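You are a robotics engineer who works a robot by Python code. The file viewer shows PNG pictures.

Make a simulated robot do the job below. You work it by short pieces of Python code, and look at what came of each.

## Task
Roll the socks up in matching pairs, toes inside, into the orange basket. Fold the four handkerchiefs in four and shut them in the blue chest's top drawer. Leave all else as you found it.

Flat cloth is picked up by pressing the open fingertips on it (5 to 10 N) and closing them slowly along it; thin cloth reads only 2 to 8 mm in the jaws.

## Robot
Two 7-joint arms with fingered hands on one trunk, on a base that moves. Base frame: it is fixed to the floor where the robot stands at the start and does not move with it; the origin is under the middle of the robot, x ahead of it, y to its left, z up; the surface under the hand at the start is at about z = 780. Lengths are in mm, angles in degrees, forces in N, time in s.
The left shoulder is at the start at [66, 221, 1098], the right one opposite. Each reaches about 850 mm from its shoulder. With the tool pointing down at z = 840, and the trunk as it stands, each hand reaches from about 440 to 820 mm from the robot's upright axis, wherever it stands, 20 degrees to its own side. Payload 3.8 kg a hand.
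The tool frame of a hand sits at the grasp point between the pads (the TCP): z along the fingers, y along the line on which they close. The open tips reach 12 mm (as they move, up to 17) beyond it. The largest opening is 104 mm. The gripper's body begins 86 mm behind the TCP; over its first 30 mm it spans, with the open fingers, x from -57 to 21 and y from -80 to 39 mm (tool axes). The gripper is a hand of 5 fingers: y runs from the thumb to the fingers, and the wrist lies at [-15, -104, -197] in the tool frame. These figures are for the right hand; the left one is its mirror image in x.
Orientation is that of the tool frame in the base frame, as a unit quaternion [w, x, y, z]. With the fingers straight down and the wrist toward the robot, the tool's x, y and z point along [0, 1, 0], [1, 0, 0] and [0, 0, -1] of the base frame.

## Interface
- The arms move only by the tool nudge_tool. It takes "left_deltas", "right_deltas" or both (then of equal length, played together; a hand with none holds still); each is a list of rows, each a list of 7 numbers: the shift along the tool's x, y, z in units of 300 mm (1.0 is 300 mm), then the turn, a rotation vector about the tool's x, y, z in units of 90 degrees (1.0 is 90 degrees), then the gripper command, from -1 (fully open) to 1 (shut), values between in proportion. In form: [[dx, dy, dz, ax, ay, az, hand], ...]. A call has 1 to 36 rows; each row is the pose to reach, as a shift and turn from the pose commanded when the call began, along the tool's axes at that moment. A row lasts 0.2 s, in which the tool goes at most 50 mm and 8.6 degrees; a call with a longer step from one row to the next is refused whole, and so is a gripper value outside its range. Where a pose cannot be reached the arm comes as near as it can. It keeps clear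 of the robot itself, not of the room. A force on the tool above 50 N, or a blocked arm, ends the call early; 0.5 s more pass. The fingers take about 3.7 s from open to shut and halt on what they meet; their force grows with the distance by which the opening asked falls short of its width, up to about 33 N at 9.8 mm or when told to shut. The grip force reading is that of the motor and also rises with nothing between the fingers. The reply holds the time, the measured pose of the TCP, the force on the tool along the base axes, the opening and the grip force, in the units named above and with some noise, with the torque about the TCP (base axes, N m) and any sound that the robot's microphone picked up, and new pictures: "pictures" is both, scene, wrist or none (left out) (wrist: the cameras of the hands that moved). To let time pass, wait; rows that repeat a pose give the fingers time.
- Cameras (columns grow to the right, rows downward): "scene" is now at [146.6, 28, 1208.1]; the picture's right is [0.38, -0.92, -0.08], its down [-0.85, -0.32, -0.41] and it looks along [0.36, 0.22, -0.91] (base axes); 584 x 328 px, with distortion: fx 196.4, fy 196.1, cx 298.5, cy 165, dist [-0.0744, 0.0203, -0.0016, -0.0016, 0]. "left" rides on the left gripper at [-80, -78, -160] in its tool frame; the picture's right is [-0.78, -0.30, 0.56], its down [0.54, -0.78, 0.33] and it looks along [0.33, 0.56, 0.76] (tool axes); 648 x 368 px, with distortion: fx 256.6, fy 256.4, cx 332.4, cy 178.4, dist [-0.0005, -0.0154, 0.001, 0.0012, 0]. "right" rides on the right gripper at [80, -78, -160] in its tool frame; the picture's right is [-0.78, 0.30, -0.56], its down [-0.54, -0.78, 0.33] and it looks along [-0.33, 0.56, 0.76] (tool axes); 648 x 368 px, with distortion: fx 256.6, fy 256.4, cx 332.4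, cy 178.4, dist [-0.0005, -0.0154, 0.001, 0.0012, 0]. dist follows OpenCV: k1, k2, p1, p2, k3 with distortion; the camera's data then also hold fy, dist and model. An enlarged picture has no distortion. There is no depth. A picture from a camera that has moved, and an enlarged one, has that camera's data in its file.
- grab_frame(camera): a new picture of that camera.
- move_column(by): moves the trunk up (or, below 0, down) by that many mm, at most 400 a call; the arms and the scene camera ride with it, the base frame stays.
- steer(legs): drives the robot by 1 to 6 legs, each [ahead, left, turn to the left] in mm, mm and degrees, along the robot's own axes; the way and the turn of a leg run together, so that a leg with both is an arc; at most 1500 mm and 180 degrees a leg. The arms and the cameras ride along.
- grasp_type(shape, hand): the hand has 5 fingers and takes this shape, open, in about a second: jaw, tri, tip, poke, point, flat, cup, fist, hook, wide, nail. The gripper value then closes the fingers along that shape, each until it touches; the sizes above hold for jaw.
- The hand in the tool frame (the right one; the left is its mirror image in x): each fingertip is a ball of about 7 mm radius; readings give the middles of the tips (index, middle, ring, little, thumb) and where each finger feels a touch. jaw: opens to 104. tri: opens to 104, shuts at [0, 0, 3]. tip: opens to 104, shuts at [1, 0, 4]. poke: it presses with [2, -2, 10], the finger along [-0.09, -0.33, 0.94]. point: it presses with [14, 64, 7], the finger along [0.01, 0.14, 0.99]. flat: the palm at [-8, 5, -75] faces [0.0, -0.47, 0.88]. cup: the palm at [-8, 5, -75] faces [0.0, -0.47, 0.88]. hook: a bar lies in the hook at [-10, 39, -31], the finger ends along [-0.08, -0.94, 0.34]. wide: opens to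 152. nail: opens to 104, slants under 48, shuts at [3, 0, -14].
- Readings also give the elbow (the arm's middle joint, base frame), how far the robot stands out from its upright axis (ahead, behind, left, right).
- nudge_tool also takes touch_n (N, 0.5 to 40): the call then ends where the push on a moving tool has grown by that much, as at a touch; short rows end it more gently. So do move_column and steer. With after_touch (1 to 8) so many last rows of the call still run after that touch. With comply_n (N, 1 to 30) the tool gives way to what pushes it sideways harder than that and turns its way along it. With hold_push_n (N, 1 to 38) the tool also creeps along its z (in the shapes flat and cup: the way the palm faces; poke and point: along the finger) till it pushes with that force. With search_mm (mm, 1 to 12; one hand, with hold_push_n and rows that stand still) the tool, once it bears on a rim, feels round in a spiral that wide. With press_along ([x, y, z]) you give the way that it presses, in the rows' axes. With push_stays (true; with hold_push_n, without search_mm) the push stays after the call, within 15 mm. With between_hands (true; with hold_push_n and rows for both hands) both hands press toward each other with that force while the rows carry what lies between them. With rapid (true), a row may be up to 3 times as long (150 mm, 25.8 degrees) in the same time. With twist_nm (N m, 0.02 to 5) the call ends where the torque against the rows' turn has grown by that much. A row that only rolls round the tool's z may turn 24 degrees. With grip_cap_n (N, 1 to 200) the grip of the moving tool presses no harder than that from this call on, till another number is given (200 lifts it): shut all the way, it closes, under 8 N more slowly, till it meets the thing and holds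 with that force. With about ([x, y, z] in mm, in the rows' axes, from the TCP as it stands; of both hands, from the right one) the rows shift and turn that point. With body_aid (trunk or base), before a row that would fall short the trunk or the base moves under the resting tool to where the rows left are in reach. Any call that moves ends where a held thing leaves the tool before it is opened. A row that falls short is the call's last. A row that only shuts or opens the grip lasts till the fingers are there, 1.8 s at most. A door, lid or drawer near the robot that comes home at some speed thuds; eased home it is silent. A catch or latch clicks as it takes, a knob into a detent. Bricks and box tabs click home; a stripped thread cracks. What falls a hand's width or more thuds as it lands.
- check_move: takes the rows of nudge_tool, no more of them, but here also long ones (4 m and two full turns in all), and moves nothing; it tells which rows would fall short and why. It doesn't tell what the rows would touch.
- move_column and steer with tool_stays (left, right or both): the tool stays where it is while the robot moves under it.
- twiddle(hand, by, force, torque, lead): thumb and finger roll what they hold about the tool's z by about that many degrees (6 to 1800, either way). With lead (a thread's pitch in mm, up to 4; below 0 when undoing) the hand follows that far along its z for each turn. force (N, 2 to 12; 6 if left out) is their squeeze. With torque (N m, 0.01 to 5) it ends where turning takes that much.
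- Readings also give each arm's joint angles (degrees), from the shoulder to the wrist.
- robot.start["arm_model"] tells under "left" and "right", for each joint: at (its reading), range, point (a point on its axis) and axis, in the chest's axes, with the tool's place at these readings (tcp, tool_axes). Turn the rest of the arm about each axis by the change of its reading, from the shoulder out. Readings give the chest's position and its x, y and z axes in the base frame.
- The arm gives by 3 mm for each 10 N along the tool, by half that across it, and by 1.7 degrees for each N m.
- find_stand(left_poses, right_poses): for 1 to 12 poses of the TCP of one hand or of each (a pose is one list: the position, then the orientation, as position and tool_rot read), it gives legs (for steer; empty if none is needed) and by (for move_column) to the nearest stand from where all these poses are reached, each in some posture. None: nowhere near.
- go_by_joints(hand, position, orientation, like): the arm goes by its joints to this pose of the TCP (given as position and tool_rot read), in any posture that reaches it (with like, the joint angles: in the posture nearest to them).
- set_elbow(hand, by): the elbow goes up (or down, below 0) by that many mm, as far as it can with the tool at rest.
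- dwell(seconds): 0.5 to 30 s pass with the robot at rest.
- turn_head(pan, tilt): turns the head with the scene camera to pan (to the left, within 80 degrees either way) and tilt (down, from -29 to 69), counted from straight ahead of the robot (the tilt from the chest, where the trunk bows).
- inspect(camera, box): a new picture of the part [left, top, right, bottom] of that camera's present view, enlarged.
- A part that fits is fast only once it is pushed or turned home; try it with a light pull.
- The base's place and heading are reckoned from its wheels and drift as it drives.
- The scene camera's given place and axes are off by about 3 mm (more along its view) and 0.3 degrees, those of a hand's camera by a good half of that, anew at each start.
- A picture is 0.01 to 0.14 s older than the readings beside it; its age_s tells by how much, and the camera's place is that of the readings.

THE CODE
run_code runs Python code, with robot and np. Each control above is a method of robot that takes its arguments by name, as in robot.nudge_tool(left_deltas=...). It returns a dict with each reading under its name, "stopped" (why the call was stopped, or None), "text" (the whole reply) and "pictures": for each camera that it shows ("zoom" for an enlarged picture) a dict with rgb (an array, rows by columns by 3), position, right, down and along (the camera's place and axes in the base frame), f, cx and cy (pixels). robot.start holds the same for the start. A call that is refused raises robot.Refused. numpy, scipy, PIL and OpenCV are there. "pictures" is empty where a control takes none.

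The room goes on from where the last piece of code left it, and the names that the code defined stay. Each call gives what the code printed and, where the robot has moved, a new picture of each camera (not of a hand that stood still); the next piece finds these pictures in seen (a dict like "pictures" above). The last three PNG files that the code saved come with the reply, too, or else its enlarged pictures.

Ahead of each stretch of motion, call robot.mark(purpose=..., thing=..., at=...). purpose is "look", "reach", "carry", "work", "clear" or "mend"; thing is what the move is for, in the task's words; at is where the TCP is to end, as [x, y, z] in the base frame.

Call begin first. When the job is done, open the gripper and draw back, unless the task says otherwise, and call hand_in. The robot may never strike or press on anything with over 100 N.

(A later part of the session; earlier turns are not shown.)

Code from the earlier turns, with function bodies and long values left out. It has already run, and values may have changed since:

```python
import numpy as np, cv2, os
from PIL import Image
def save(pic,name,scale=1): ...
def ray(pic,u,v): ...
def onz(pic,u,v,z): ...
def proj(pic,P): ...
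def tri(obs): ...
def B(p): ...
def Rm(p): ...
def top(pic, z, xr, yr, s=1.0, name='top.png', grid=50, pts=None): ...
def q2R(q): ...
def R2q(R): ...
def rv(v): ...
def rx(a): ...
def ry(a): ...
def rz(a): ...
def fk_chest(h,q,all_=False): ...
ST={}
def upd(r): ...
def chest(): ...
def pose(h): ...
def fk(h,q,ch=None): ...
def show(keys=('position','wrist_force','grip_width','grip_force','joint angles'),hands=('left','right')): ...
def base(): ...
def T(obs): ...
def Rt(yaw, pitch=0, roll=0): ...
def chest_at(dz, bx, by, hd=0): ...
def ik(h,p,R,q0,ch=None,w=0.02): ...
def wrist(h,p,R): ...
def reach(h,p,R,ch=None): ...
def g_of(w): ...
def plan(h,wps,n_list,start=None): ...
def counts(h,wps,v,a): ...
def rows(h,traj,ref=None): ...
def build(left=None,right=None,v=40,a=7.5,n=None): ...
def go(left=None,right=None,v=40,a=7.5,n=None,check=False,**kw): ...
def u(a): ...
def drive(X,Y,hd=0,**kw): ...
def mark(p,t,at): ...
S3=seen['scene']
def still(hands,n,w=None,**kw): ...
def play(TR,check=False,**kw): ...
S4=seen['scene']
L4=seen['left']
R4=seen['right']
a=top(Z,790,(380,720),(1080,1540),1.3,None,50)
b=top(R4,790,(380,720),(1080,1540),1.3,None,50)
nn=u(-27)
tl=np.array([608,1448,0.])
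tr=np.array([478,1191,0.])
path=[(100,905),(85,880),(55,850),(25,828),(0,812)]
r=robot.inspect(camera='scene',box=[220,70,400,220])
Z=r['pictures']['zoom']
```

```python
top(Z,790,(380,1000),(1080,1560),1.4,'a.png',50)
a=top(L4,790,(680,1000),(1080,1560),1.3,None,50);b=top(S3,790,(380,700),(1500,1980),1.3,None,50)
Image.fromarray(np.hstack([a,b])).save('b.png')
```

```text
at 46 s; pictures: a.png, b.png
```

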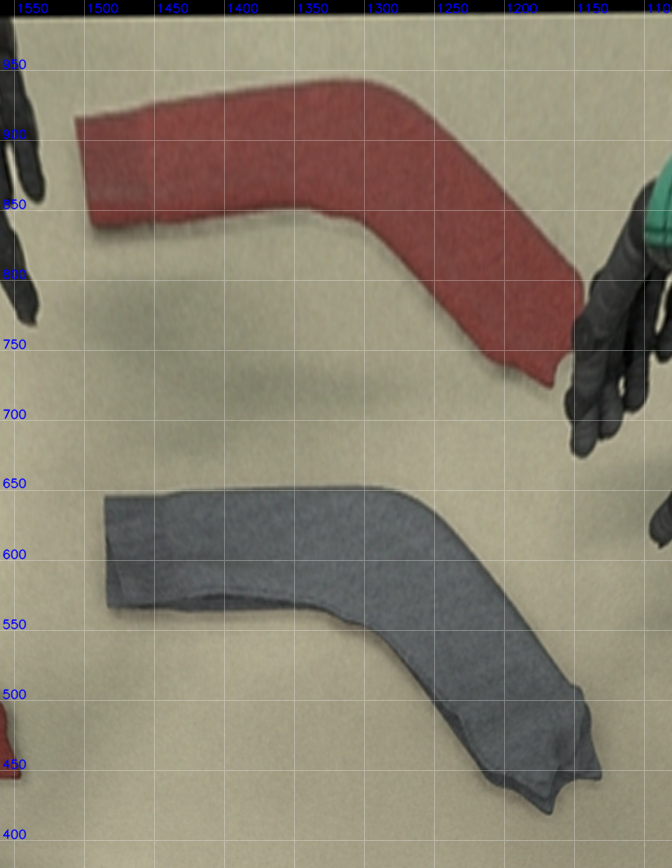

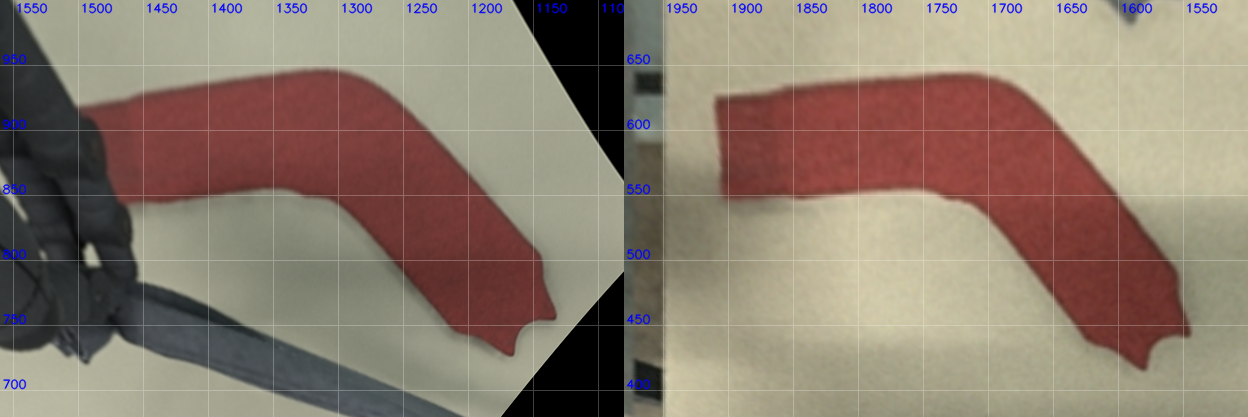

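```python
mark('reach','far red sock',[884,1464,797])
drive(150,1290)
go(left=[([870,1466,850],Rt(7),48),([884,1464,812],Rt(7),48)],right=[([750,1178,850],Rt(43),48),([771,1184,814],Rt(43),48)],v=30)
still(['left','right'],9,hold_push_n=6);show()
still(['left','right'],10,w=0,hold_push_n=6.5);show()
pl,Rl=pose('left');pr,Rr=pose('right')
mark('carry','far red sock',[590,1870,805])
go(left=[(pl+[0,-3,30],None,None)],right=[(pr+[0,5,30],None,None)],v=10);show()
```

```text
t 51.9 stopped None base [ 149.5 1290.5    0.5] chest [ 168.2 1291.  1121.8] tilt 10.2 travel [-196.0, 261.0]
left [ 883.3 1463.6  794.6] z [0.01, -0.0, -1.0] y [0.99, 0.12, 0.01] F [ 0.  -0.2  5.7] w 48.2 gf 0.0 q [66.4, 11.6, -36.5, 50.9, 19.2, -63.6, 28.5]
right [ 770.1 1184.8  797.5] z [0.01, 0.0, -1.0] y [0.73, 0.68, 0.01] F [0.8 0.2 4.5] w 48.0 gf 0.0 q [47.6, 17.4, -24.6, 81.6, 42.6, -74.4, -20.3]
t 56.0 stopped None base [ 149.5 1290.5    0.5] chest [ 166.9 1291.3 1121.8] tilt 10.1 travel [-196.0, 261.0]
left [ 882.9 1462.9  794.2] z [0.01, -0.0, -1.0] y [0.99, 0.12, 0.01] F [0.7 0.2 7.7] w 7.3 gf 33.1 q [66.3, 11.6, -36.5, 51.0, 19.1, -63.3, 28.6]
right [ 769.5 1185.6  796.8] z [0.01, 0.01, -1.0] y [0.73, 0.68, 0.01] F [-1.7  1.4  7.9] w 6.2 gf 32.8 q [47.5, 17.4, -24.6, 81.5, 42.7, -74.1, -20.5]
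t 57.5 stopped None base [ 149.5 1290.5    0.5] chest [ 169.7 1290.9 1121.8] tilt 10.2 travel [-196.0, 261.0]
left [ 883.7 1461.1  818.8] z [0.0, -0.0, -1.0] y [0.99, 0.12, 0.0] F [-0.1 -0.1  0.1] w 3.3 gf 33.5 q [67.7, 11.8, -35.8, 53.4, 19.5, -67.3, 28.3]
right [ 770.8 1189.1  821.8] z [0.0, -0.0, -1.0] y [0.73, 0.68, 0.0] F [-0.1  0.3 -0.3] w 2.6 gf 33.0 q [49.8, 17.2, -24.6, 83.1, 42.7, -77.7, -18.4]
at 58 s; pictures: scene, right, left
```

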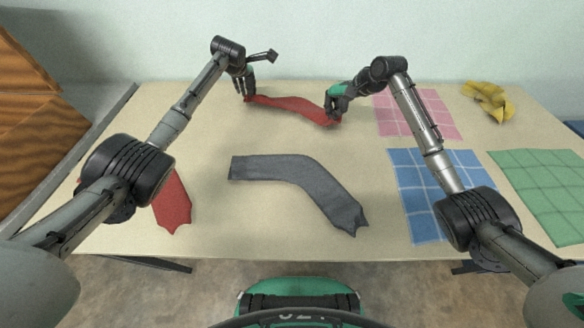

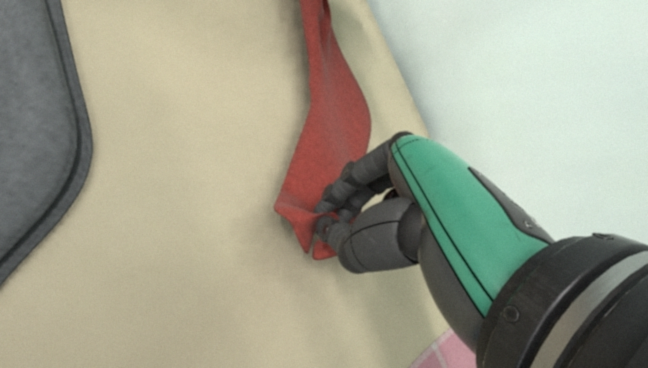

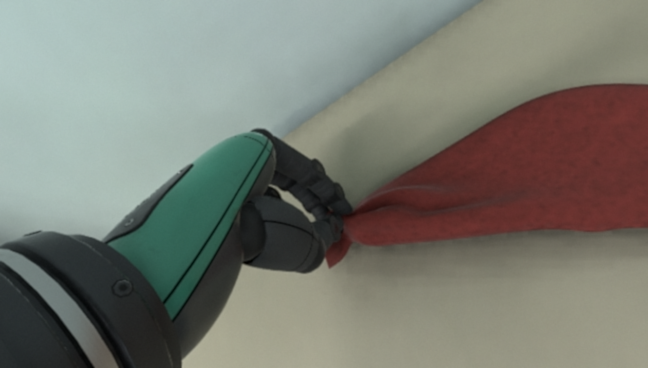

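```python
tl=np.array([589,1871,0.]);tr=np.array([474,1607,0.]);nn=u(-24)
b=base();off=np.array([b[0]-10,b[1]-1700,0])
go(left=[([880,1462,880],None,None),(tl+nn*100+[0,0,945]+off,Rt(4),None)],right=[([771,1192,880],None,None),(tr+nn*100+[0,0,945]+off,Rt(40),None)],v=30)
drive(10,1700);show()
r=robot.inspect(camera='scene',box=[200,50,380,200]);Z=r['pictures']['zoom'];save(Z,'c.png',2)
top(Z,790,(380,720),(1500,1980),1.4,'a.png',50)
```

```text
t 66.0 stopped None base [   4.  1701.9   -0.3] chest [  30.3 1700.8 1121.5] tilt 10.3 travel [-196.0, 261.0]
left [ 681.  1829.1  944.3] z [-0.0, 0.0, -1.0] y [1.0, 0.07, -0.0] F [-0.2 -0.6  0.1] w 2.8 gf 33.7 q [68.6, 14.8, -33.4, 79.5, 21.6, -91.5, 31.4]
right [ 565.4 1565.2  944.8] z [-0.01, 0.0, -1.0] y [0.76, 0.64, -0.01] F [0.4 0.6 0. ] w 2.6 gf 32.9 q [51.9, 23.5, -17.8, 104.5, 48.2, -97.7, -6.2]
at 66 s; pictures: scene, right, left, c.png, a.png
```

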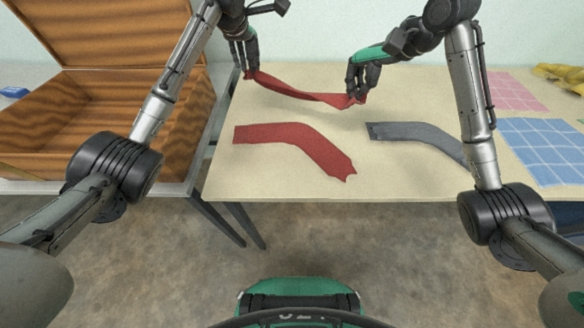

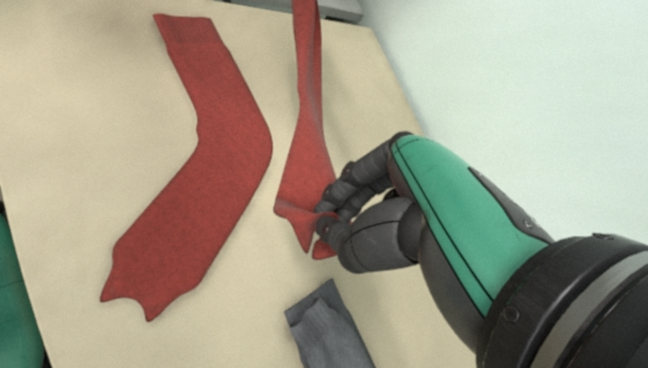

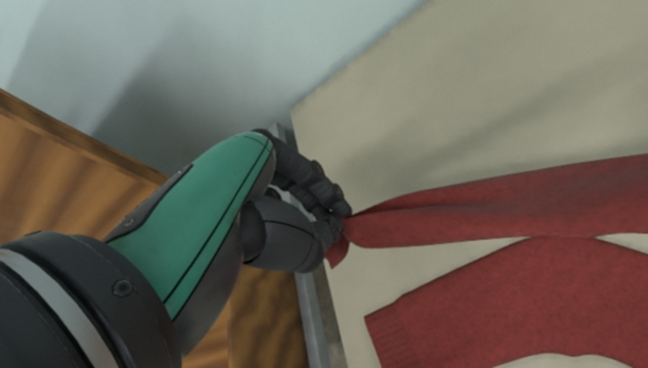

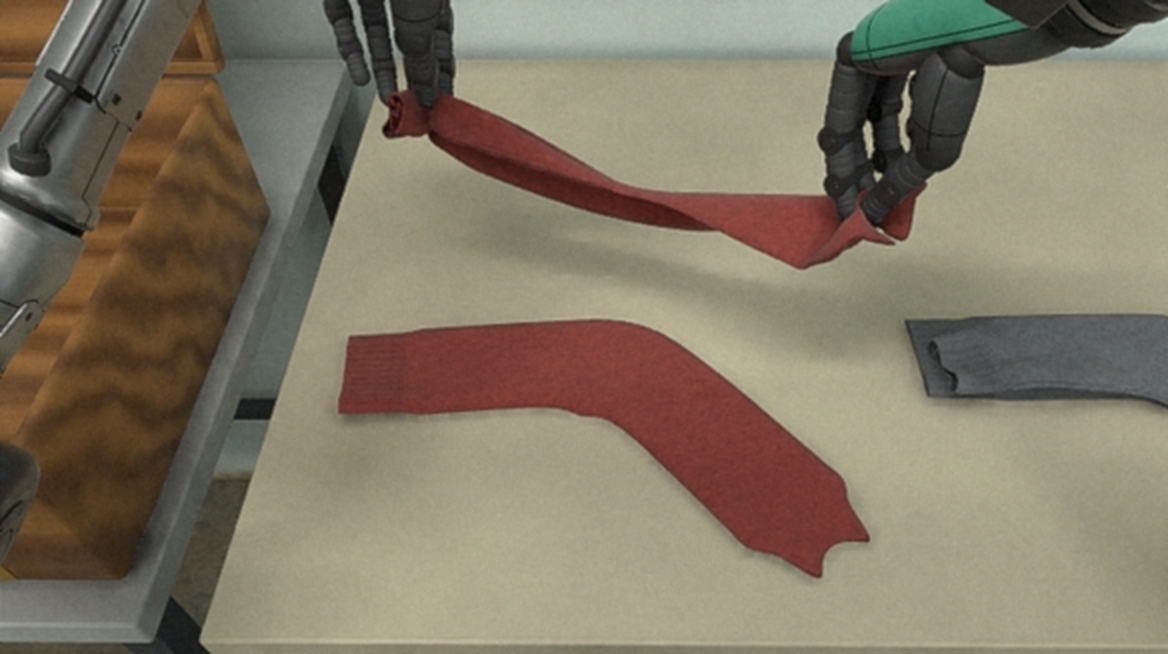

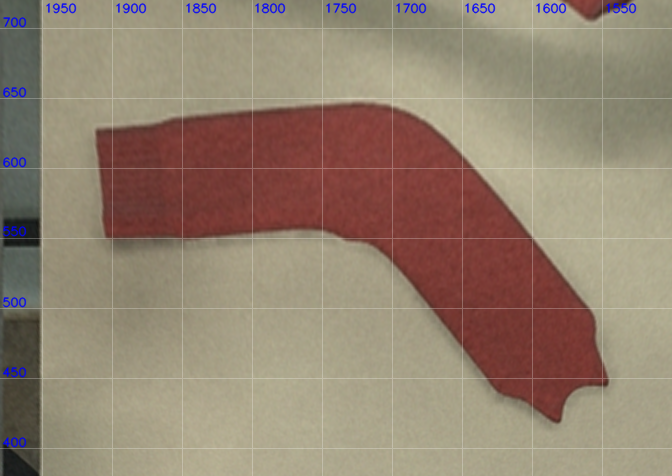

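```python
tl=np.array([592,1869,0.]);tr=np.array([478,1609,0.])
path=[(100,905),(85,880),(55,852),(25,832),(0,818)]
go(left=[(tl+nn*d+[0,0,z],Rt(4),None) for d,z in path]+[(tl+[0,0,800],Rt(4),None)],
   right=[(tr-u(40)*10+nn*d+[0,0,z],Rt(40),None) for d,z in path]+[(tr+[0,0,802],Rt(40),None)],n=[2,2,3,2,2,3]);show()
mark('clear','red sock',[470,1590,860])
go(left=[(tl+[0,0,798],Rt(4),50)],right=[(tr-u(40)*20+[0,0,800],Rt(40),54)],n=[10]);show()
go(left=[(tl+[0,0,830],Rt(4),50),(tl+[0,20,920],Rt(4),50)],right=[(tr-u(40)*20+[0,0,830],Rt(40),54),(tr-u(40)*45+[0,0,870],Rt(40,-10),70)],v=25);show()
r=robot.inspect(camera='scene',box=[220,80,400,220]);Z=r['pictures']['zoom'];save(Z,'c.png',2)
```

```text
t 72.3 stopped None base [   4.1 1701.8   -0.3] chest [  29.3 1701.7 1121.9] tilt 10.2 travel [-196.0, 261.0]
left [ 591.3 1869.6  800.2] z [0.0, 0.0, -1.0] y [1.0, 0.07, 0.0] F [-0.1 -0.9  1.2] w 2.8 gf 32.7 q [40.5, 28.1, -32.1, 102.1, 17.7, -82.3, 37.6]
right [ 477.5 1609.6  803.1] z [0.0, 0.0, -1.0] y [0.76, 0.64, 0.0] F [-0.4  0.3  0.4] w 2.6 gf 32.9 q [24.1, 26.7, -23.3, 120.6, 36.0, -81.8, -2.1]
t 75.4 stopped None base [   4.1 1701.8   -0.3] chest [  29.4 1701.9 1121.9] tilt 10.2 travel [-196.0, 261.0]
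left [ 592.1 1869.4  798.6] z [0.0, -0.01, -1.0] y [1.0, 0.07, 0.0] F [ 0.1 -0.4  0.4] w 50.5 gf 0.1 q [40.3, 28.1, -31.9, 101.8, 17.9, -81.8, 37.6]
right [ 462.5 1596.1  799.8] z [0.0, -0.0, -1.0] y [0.76, 0.64, 0.0] F [0.9 0.8 2. ] w 53.7 gf 0.0 q [20.4, 29.4, -21.3, 124.0, 36.8, -81.0, -2.3]
t 77.2 stopped None base [   4.1 1701.8   -0.3] chest [  29.7 1701.9 1122.1] tilt 10.2 travel [-196.0, 261.0]
left [ 592.1 1888.3  919.5] z [-0.01, 0.0, -1.0] y [1.0, 0.07, -0.01] F [-0.  -0.3  0.3] w 50.5 gf 0.0 q [52.2, 29.0, -27.1, 106.1, 26.3, -97.6, 34.1]
right [ 443.9 1580.5  869.4] z [0.13, 0.11, -0.99] y [0.76, 0.63, 0.16] F [0.3 0.4 0. ] w 68.5 gf 0.1 q [14.5, 31.8, -9.6, 136.3, 43.6, -80.5, -2.0]
at 77 s; pictures: scene, right, left, c.png
```

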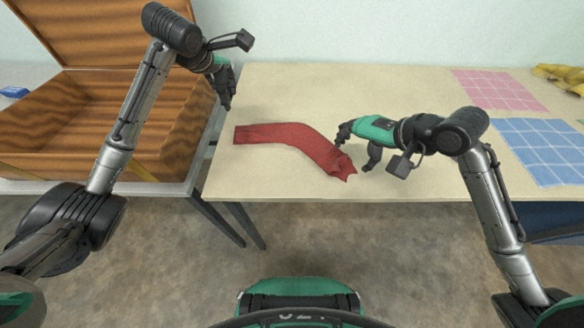

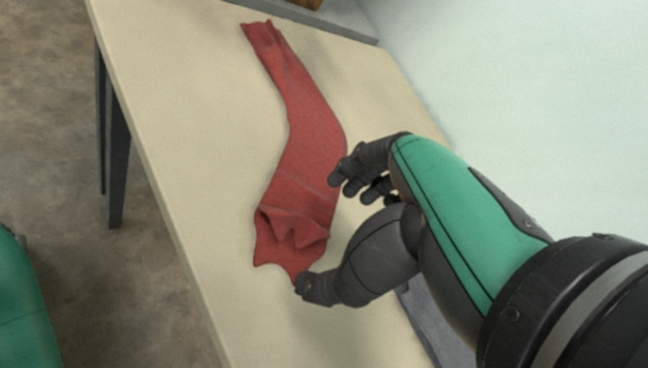

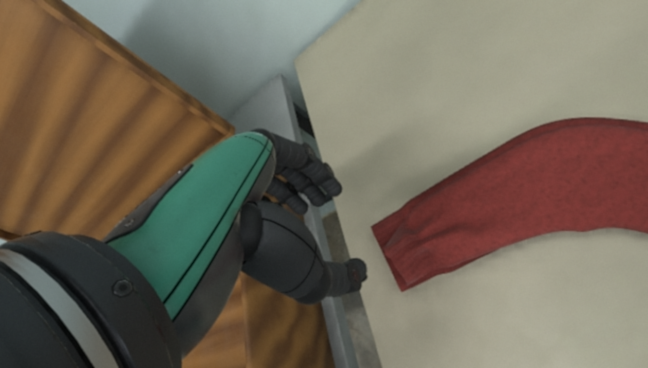

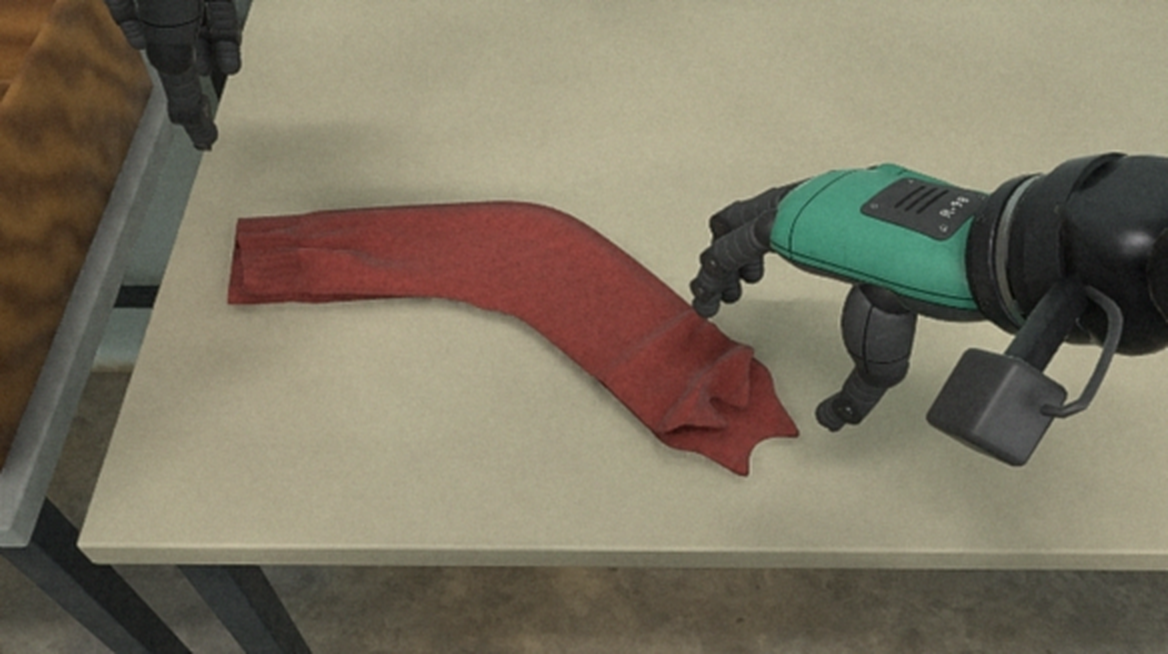

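```python
r=robot.inspect(camera='right',box=[200,160,400,300]);ZR=r['pictures']['zoom'];save(ZR,'a.png',2)
r=robot.inspect(camera='scene',box=[295,130,395,190]);ZS=r['pictures']['zoom'];save(ZS,'b.png',2)
top(Z,792,(380,720),(1500,1980),2,'c.png',50)
```

```text
at 77 s; pictures: a.png, b.png, c.png
```

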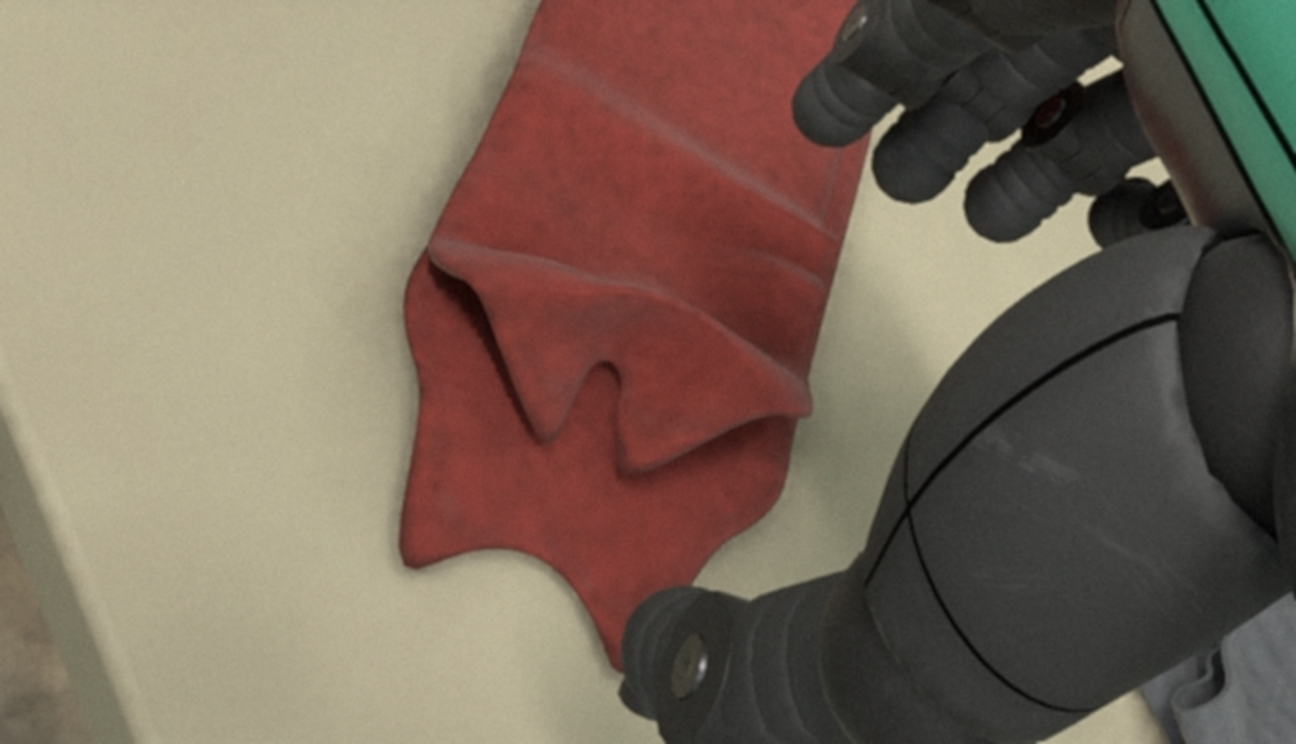

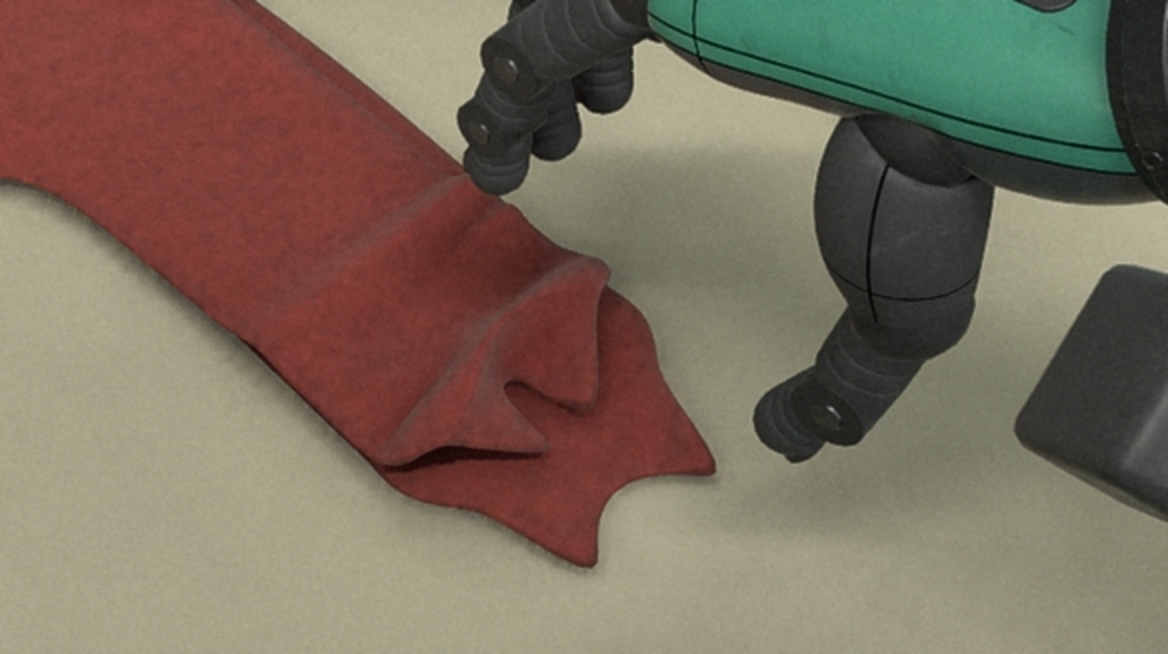

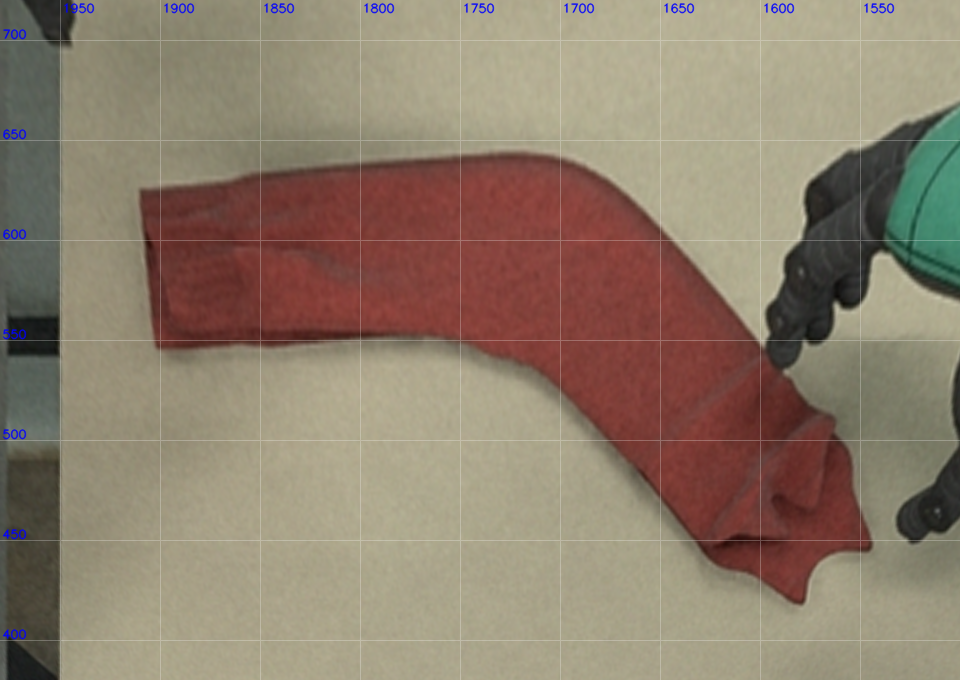

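```python
O=np.array([432,1564,0.])
def S(s,z,lat=3,yaw=40,O_=None): return (O if O_ is None else O_)+u(yaw)*s+u(yaw+90)*lat+[0,0,z]
seq=[(S(45,800),Rt(40,0)),(S(110,830),Rt(40,70)),(S(100,815),Rt(40,-40)),(S(180,830),Rt(40,65)),(S(165,815),Rt(40,-40)),([595,1760,840],Rt(90,65)),([595,1730,820],Rt(94,-40)),([595,1820,840],Rt(94,65))]
def test(h,seq,dz,bx,by,hd=0,q=None):
    ch=chest_at(dz,bx,by,hd);q=q or ST[h+'_joint angles'];print('--',h,dz,bx,by,hd)
    for p,R in seq:
        q,e,ea,el=ik(h,np.array(p,float),R,q,ch);print(round(reach(h,p,R,ch)),q,round(e,1),round(ea,1),'el',el,'wr',wrist(h,p,R))
test('right',seq,15,4,1700)
test('right',seq,80,60,1800)
test('right',seq,120,90,1800)
test('left',seq,80,20,1520)
```

```text
-- right 15 4 1700 0
351 [ 21.3  27.3 -20.9 122.7  36.3 -82.   -3.5] 0.0 0.0 el [ 142.8 1354.   860.2] wr [ 394.2 1516.6  997.2]
633 [  84.2  -18.9  -40.2   11.    25.2 -114.   -15.5] 4.6 1.8 el [ 331.5 1591.5 1060.8] wr [ 638.6 1721.7  995.6]
363 [ -0.1 -16.7   6.8 119.9  48.9 -61.5 -62.8] 0.0 0.0 el [  43.8 1559.4  833.1] wr [ 358.  1486.2  899. ]
683 [  86.3  -21.9  -25.4   11.    12.3 -104.3  -15. ] 24.5 10.0 el [ 330.7 1599.3 1075.4] wr [ 680.7 1757.  1008. ]
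407 [  8.6 -13.5   0.  109.5  44.4 -53.4 -56.8] 0.0 0.0 el [  86.5 1547.   829.8] wr [ 407.7 1528.   899. ]
691 [ 91.5 -22.  -89.8  27.7  63.6 -93.5 -42.7] 28.9 12.4 el [ 322.5 1615.6 1074.4] wr [ 610.  1894.6 1018. ]
599 [  78.5   -3.4  -38.1    3.   114.3  -87.9 -108. ] 8.4 3.6 el [ 344.1 1514.1 1027.9] wr [ 624.4 1524.8  904. ]
723 [ 91.9 -22.  -90.   34.5  63.9 -89.  -40.6] 43.2 18.6 el [ 322.7 1615.6 1076.2] wr [ 600.6 1955.3 1018. ]
-- right 80 60 1800 0
353 [ -4.2  37.   -5.3 122.1  46.9 -67.3 -18. ] 0.0 0.0 el [  88.2 1405.2  948.7] wr [ 394.2 1516.6  997.2]
587 [  69.1   11.3  -73.2   50.    60.9 -114.    -3.4] 0.0 0.0 el [ 365.4 1549.4 1059.9] wr [ 638.6 1721.7  995.6]
395 [ 24.5  72.5 -63.6 112.4  69.8  18.4 -14.9] 0.0 0.0 el [ 149.7 1308.3 1081.8] wr [ 358.  1486.2  899. ]
631 [  78.2  -10.6  -79.5   11.2   64.5 -100.7  -17.5] 3.4 1.4 el [ 371.1 1661.2 1103.3] wr [ 680.7 1757.  1008. ]
422 [  50.1   12.8  -15.     3.   128.9  -89.7 -125.9] 78.0 33.8 el [ 321.  1521.4  998.8] wr [ 407.7 1528.   899. ]
621 [ 77.1 -21.  -85.7  18.1  52.7 -95.3 -48.1] 0.0 0.0 el [ 350.  1710.9 1101.8] wr [ 610.  1894.6 1018. ]
596 [ 45.9  14.7 -21.6  44.6 102.2 -87.9 -99.1] 0.0 0.0 el [ 305.1 1515.   983.5] wr [ 624.4 1524.8  904. ]
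647 [ 77.9 -22.  -89.8  25.5  56.2 -93.2 -44.7] 11.1 4.8 el [ 348.2 1715.6 1103.9] wr [ 600.6 1955.3 1018. ]
-- right 120 90 1800 0
365 [-12.   37.1  -7.  119.5  45.2 -59.7 -20.3] 0.0 0.0 el [  84.3 1405.4  994.1] wr [ 394.2 1516.6  997.2]
587 [  56.8    9.3  -61.8   50.    46.4 -114.    -5.8] 0.0 0.0 el [ 361.7 1557.5 1065. ] wr [ 638.6 1721.7  995.6]
417 [  3.2  64.5 -46.8 107.   48.   17.5  -2.3] 0.0 0.0 el [ 138.3 1324.4 1083.3] wr [ 358.  1486.2  899. ]
629 [ 69.1 -11.3 -59.6  11.3  42.6 -98.5 -17.4] 2.5 1.1 el [ 381.1 1661.2 1125.5] wr [ 680.7 1757.  1008. ]
441 [ -7.7  -6.8  13.3 100.9  71.3 -54.9 -82.7] 0.0 0.0 el [  90.4 1606.3  937.6] wr [ 407.7 1528.   899. ]
621 [ 62.5 -22.  -52.3  21.   13.3 -96.1 -50.2] 0.1 0.1 el [ 352.7 1709.9 1108.9] wr [ 610.  1894.6 1018. ]
603 [  59.2    5.     5.8    3.    71.4  -94.6 -122.1] 6.7 2.9 el [ 375.6 1550.5 1089. ] wr [ 624.4 1524.8  904. ]
646 [ 70.  -22.  -89.5  25.4  52.3 -90.5 -42.7] 10.8 4.7 el [ 357.1 1715.6 1125.1] wr [ 600.6 1955.3 1018. ]
-- left 80 20 1520 0
417 [  27.5   15.6  -50.5  107.   -11.4 -107.3   83.8] 0.0 0.0 el [ 183.5 1797.4  924.2] wr [ 374.9 1539.6  997.2]
589 [  53.     9.3  -18.9   48.9   46.2 -114.    54. ] 0.0 0.0 el [ 292.  1778.9 1007.4] wr [ 619.3 1744.7  995.6]
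461 [  41.5   20.2  -80.2   95.6  -35.1 -111.4  101.8] 0.0 0.0 el [ 229.7 1814.7  956.1] wr [ 338.7 1509.2  899. ]
627 [  74.1    6.   -23.1   11.5   41.4 -100.    38.5] 1.5 0.6 el [ 342.  1760.1 1100.9] wr [ 661.4 1780.  1008. ]
474 [ 36.8  22.2 -67.8  91.9 -39.3 -99.4  97.1] 0.0 0.0 el [ 214.4 1825.9  949.4] wr [ 388.5 1551.   899. ]
566 [  45.1   14.4    6.8   60.4   35.3 -105.8   83.6] 0.0 0.0 el [ 261.7 1817.1  984.4] wr [ 580.  1894.6 1018. ]
641 [  63.6  -16.4  -39.9   11.   -38.5 -108.1  119.6] 6.8 2.9 el [ 305.4 1640.6 1056.4] wr [ 594.5 1522.7  904. ]
576 [  49.3   11.1   24.6   55.6   18.  -108.5   73.7] 0.0 0.0 el [ 275.3 1809.2  996. ] wr [ 570.6 1953.2 1018. ]
at 77 s; pictures: none, as the robot has not moved
```

```python
mark('reach','toes of the red socks',S(45,800))
r=upd(robot.move_column(by=85,tool_stays='right'));print(r['stopped'])
drive(75,1780,tool_stays='right');show()
go(right=[(S(45,830),Rt(40),48),(S(45,803),Rt(40),48),(S(69,803),Rt(40),0),(S(75,830),Rt(40,25),0),(S(95,840),Rt(40,50),0),(S(112,828),Rt(40,70),0)],check=True)
r=robot.inspect(camera='scene',box=[270,100,450,240]);Z=r['pictures']['zoom']
top(Z,790,(380,720),(1500,1980),2,'c.png',50,pts=[S(14,0,0),S(76,0,0)])
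```

```text
None
t 81.9 stopped None base [  80.3 1782.4    0.2] chest [  70.5 1779.9 1208.8] tilt 4.7 travel [-280.0, 176.0]
left [ 661.4 1964.1 1005. ] z [0.0, 0.0, -1.0] y [1.0, 0.07, 0.0] F [ 0.2 -0.5  0.2] w 50.5 gf 0.1 q [46.5, 21.9, -22.8, 99.5, 19.9, -96.0, 27.5]
right [ 441.  1578.1  869.2] z [0.13, 0.11, -0.99] y [0.76, 0.63, 0.17] F [ 0.1  0.3 -0.1] w 68.5 gf 0.2 q [-20.8, 39.9, 6.8, 134.7, 53.8, -58.8, -18.4]
15 rows: ['every row is in reach']
at 82 s; pictures: scene, right, left, c.png
```

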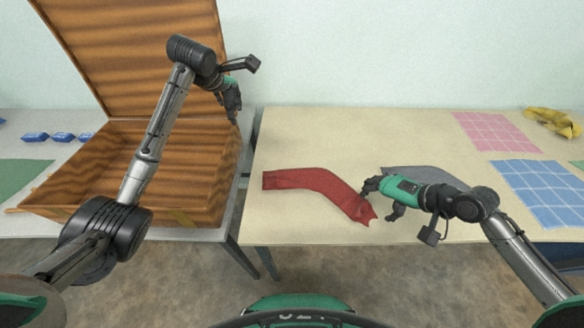

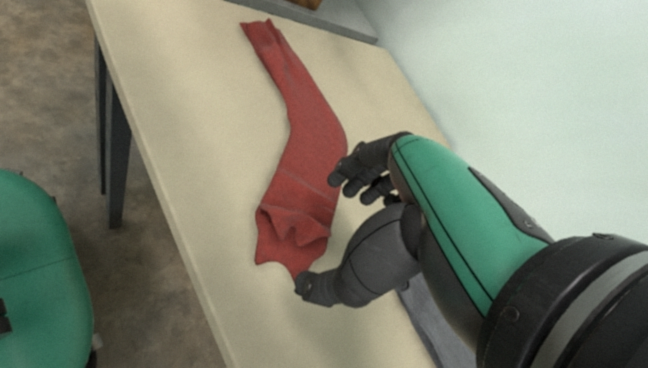

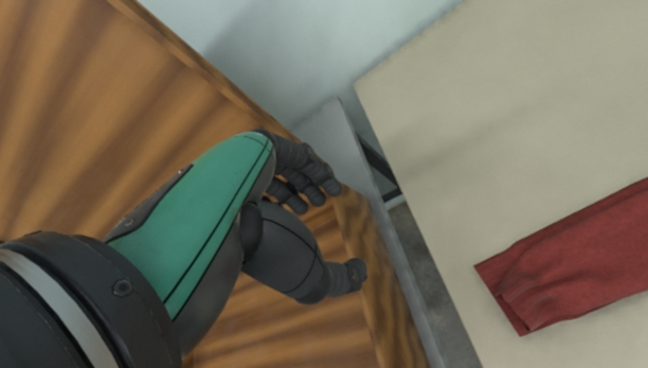

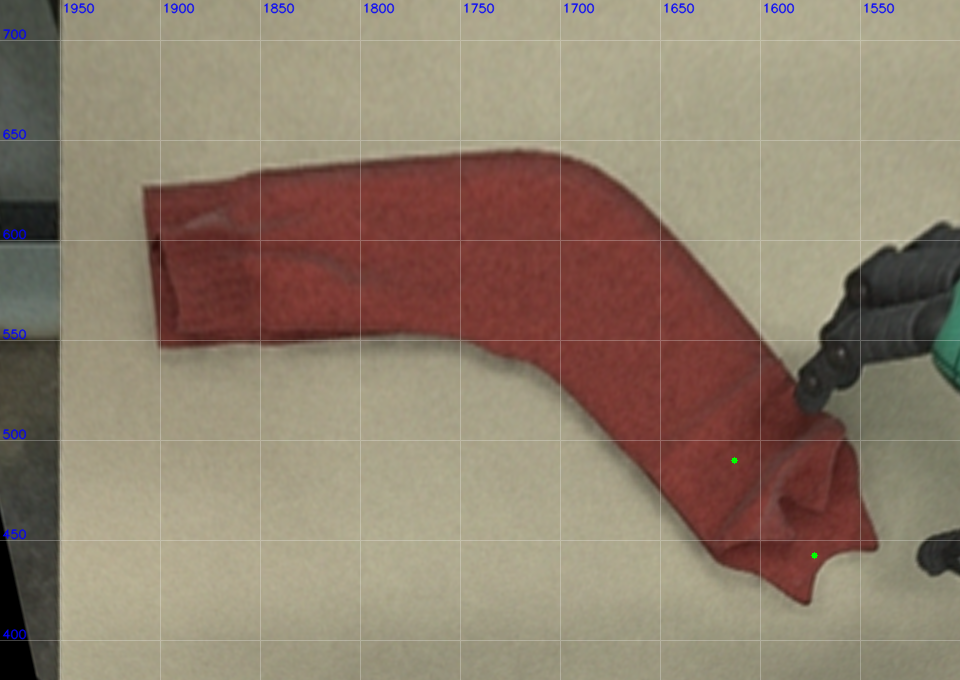

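```python
go(right=[(S(45,835),Rt(40,-5),49),(S(45,812),Rt(40,-5),49)],v=20)
still(['right'],8,hold_push_n=6);show(hands=['right'])
p,R=pose('right')
go(right=[(p+u(40)*20,R,0)],n=[11],hold_push_n=6.5);show(hands=['right'])
r=robot.inspect(camera='scene',box=[320,160,420,240]);ZS=r['pictures']['zoom'];save(ZS,'b.png',2)
r=robot.inspect(camera='right',box=[220,150,420,300]);ZR=r['pictures']['zoom'];save(ZR,'a.png',1.5)
```

```text
t 85.1 stopped None base [  80.1 1782.3    0.2] chest [  70.1 1781.2 1208.9] tilt 4.7 travel [-280.0, 176.0]
right [ 466.1 1596.5  799. ] z [0.07, 0.06, -1.0] y [0.76, 0.64, 0.09] F [-0.3 -0.1  7.1] w 49.0 gf 0.1 q [-10.4, 37.2, -7.7, 121.9, 45.7, -56.6, -18.7]
t 87.6 stopped None base [  80.1 1782.3    0.2] chest [  70.3 1781.1 1208.8] tilt 4.7 travel [-280.0, 176.0]
right [ 480.7 1609.4  798.5] z [0.07, 0.06, -1.0] y [0.76, 0.64, 0.09] F [-0.8 -0.9  6.2] w 0.0 gf 33.5 q [-6.0, 35.2, -10.7, 119.7, 43.6, -58.0, -17.6]
at 88 s; pictures: scene, right, b.png, a.png
```

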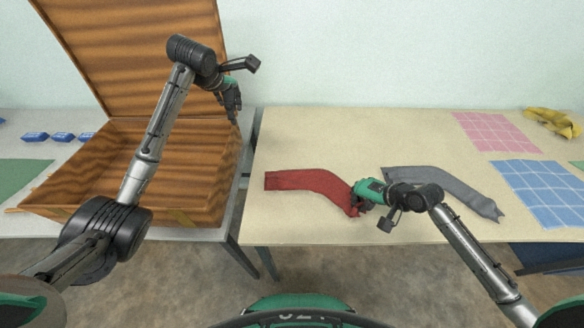

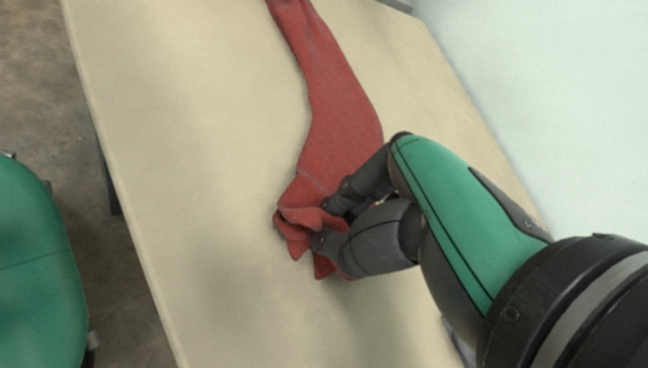

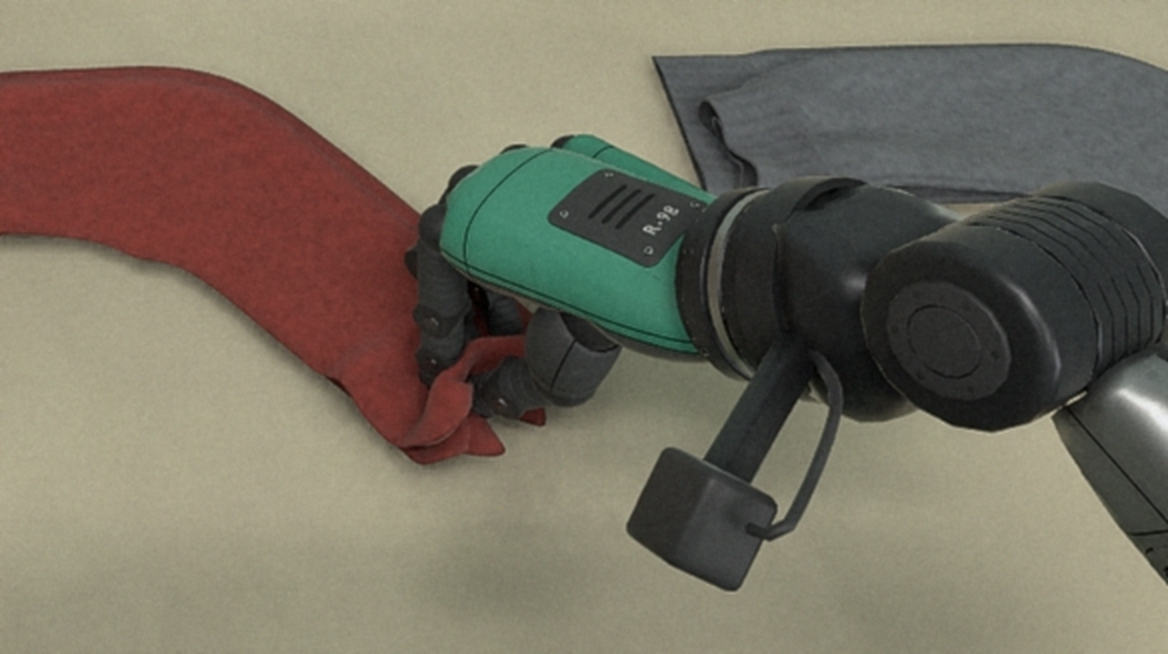

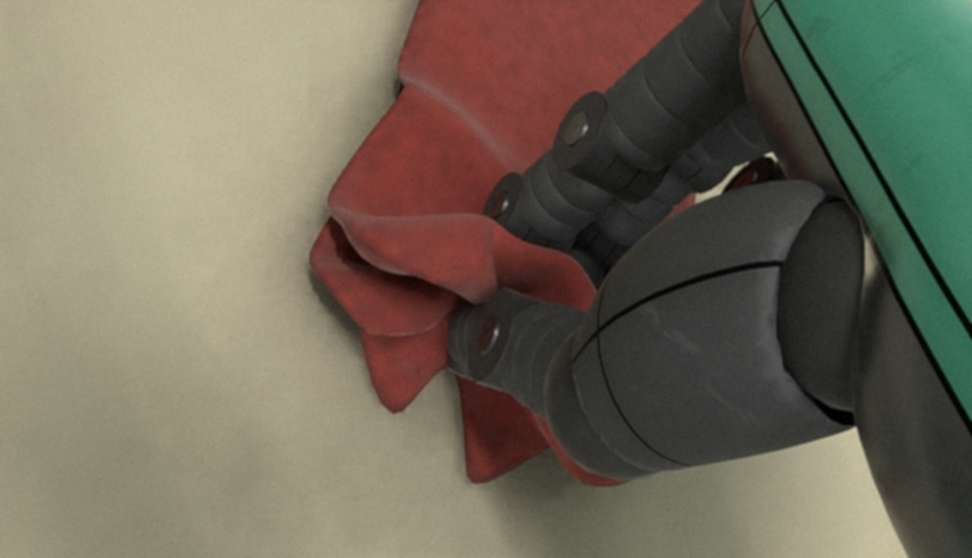

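```python
print(ST['right_fingertips'])
mark('work','red socks',S(115,828))
go(right=[(S(68,815),Rt(40,5),0),(S(76,835),Rt(40,28),0)],v=10,a=6);show(hands=['right'])
def looks(sbox=None,rbox=(200,130,440,310),lbox=None):
    global ZS,ZR,ZL
    if sbox is not None:
        r=robot.inspect(camera='scene',box=list(sbox));ZS=r['pictures']['zoom'];save(ZS,'s.png',1168/ZS['rgb'].shape[1]*0.85)
    if rbox is not None:
        r=robot.inspect(camera='right',box=list(rbox));ZR=r['pictures']['zoom'];save(ZR,'r.png',1.5)
    if lbox is not None:
        r=robot.inspect(camera='left',box=list(lbox));ZL=r['pictures']['zoom'];save(ZL,'l.png',1.5)
looks((310,160,410,235))
```

```text
[[6.9, 2.0, 4.3], [-9.0, 1.9, 4.0], [-26.1, 0.3, 0.0], [-42.5, 2.4, -11.5], [1.4, -13.2, 3.0]]
t 89.8 stopped None base [  80.2 1782.3    0.2] chest [  71.5 1781.1 1208.8] tilt 4.8 travel [-280.0, 176.0]
right [ 489.1 1615.9  833. ] z [-0.36, -0.3, -0.88] y [0.68, 0.56, -0.47] F [-0.3  0.3  0. ] w 0.0 gf 33.5 q [25.9, 27.8, -28.9, 106.7, 36.9, -100.9, -4.4]
at 90 s; pictures: scene, right, s.png, r.png
```

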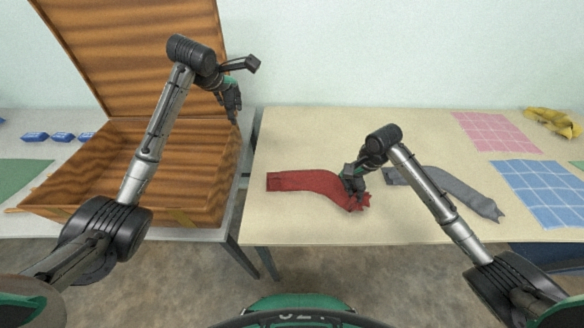

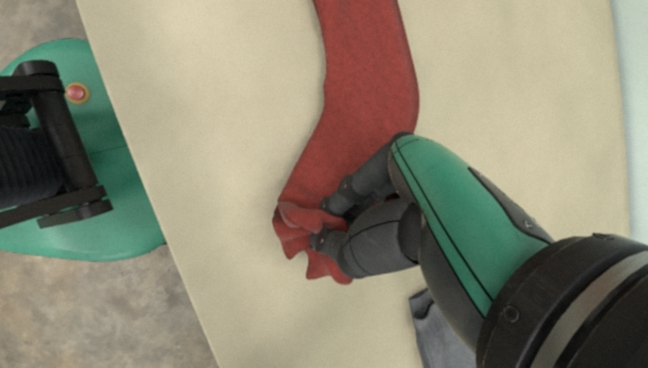

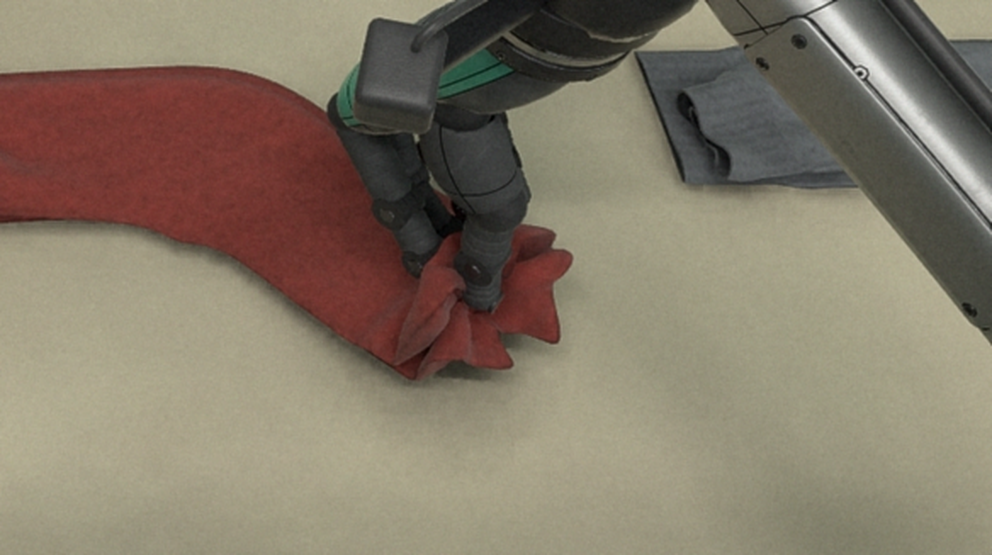

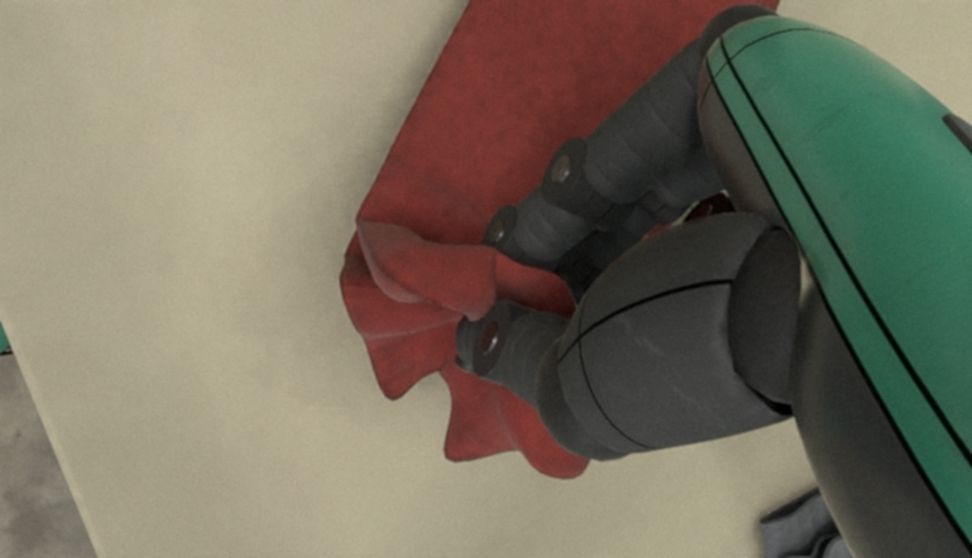

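```python
go(right=[(S(98,850),Rt(40,50),0),(S(126,842),Rt(40,68),0),(S(140,824),Rt(40,72),0)],v=10,a=6);show(hands=['right'])
looks((300,150,410,230))
```

```text
t 95.9 stopped None base [  80.1 1782.3    0.2] chest [  71.  1780.4 1208.8] tilt 4.8 travel [-280.0, 176.0]
right [ 535.2 1654.4  824.6] z [-0.73, -0.62, -0.31] y [0.24, 0.2, -0.95] F [0.1 0.5 0.4] w 0.0 gf 32.7 q [70.6, -11.4, -68.2, 12.0, 49.2, -105.7, -16.5]
at 96 s; pictures: scene, right, s.png, r.png
```

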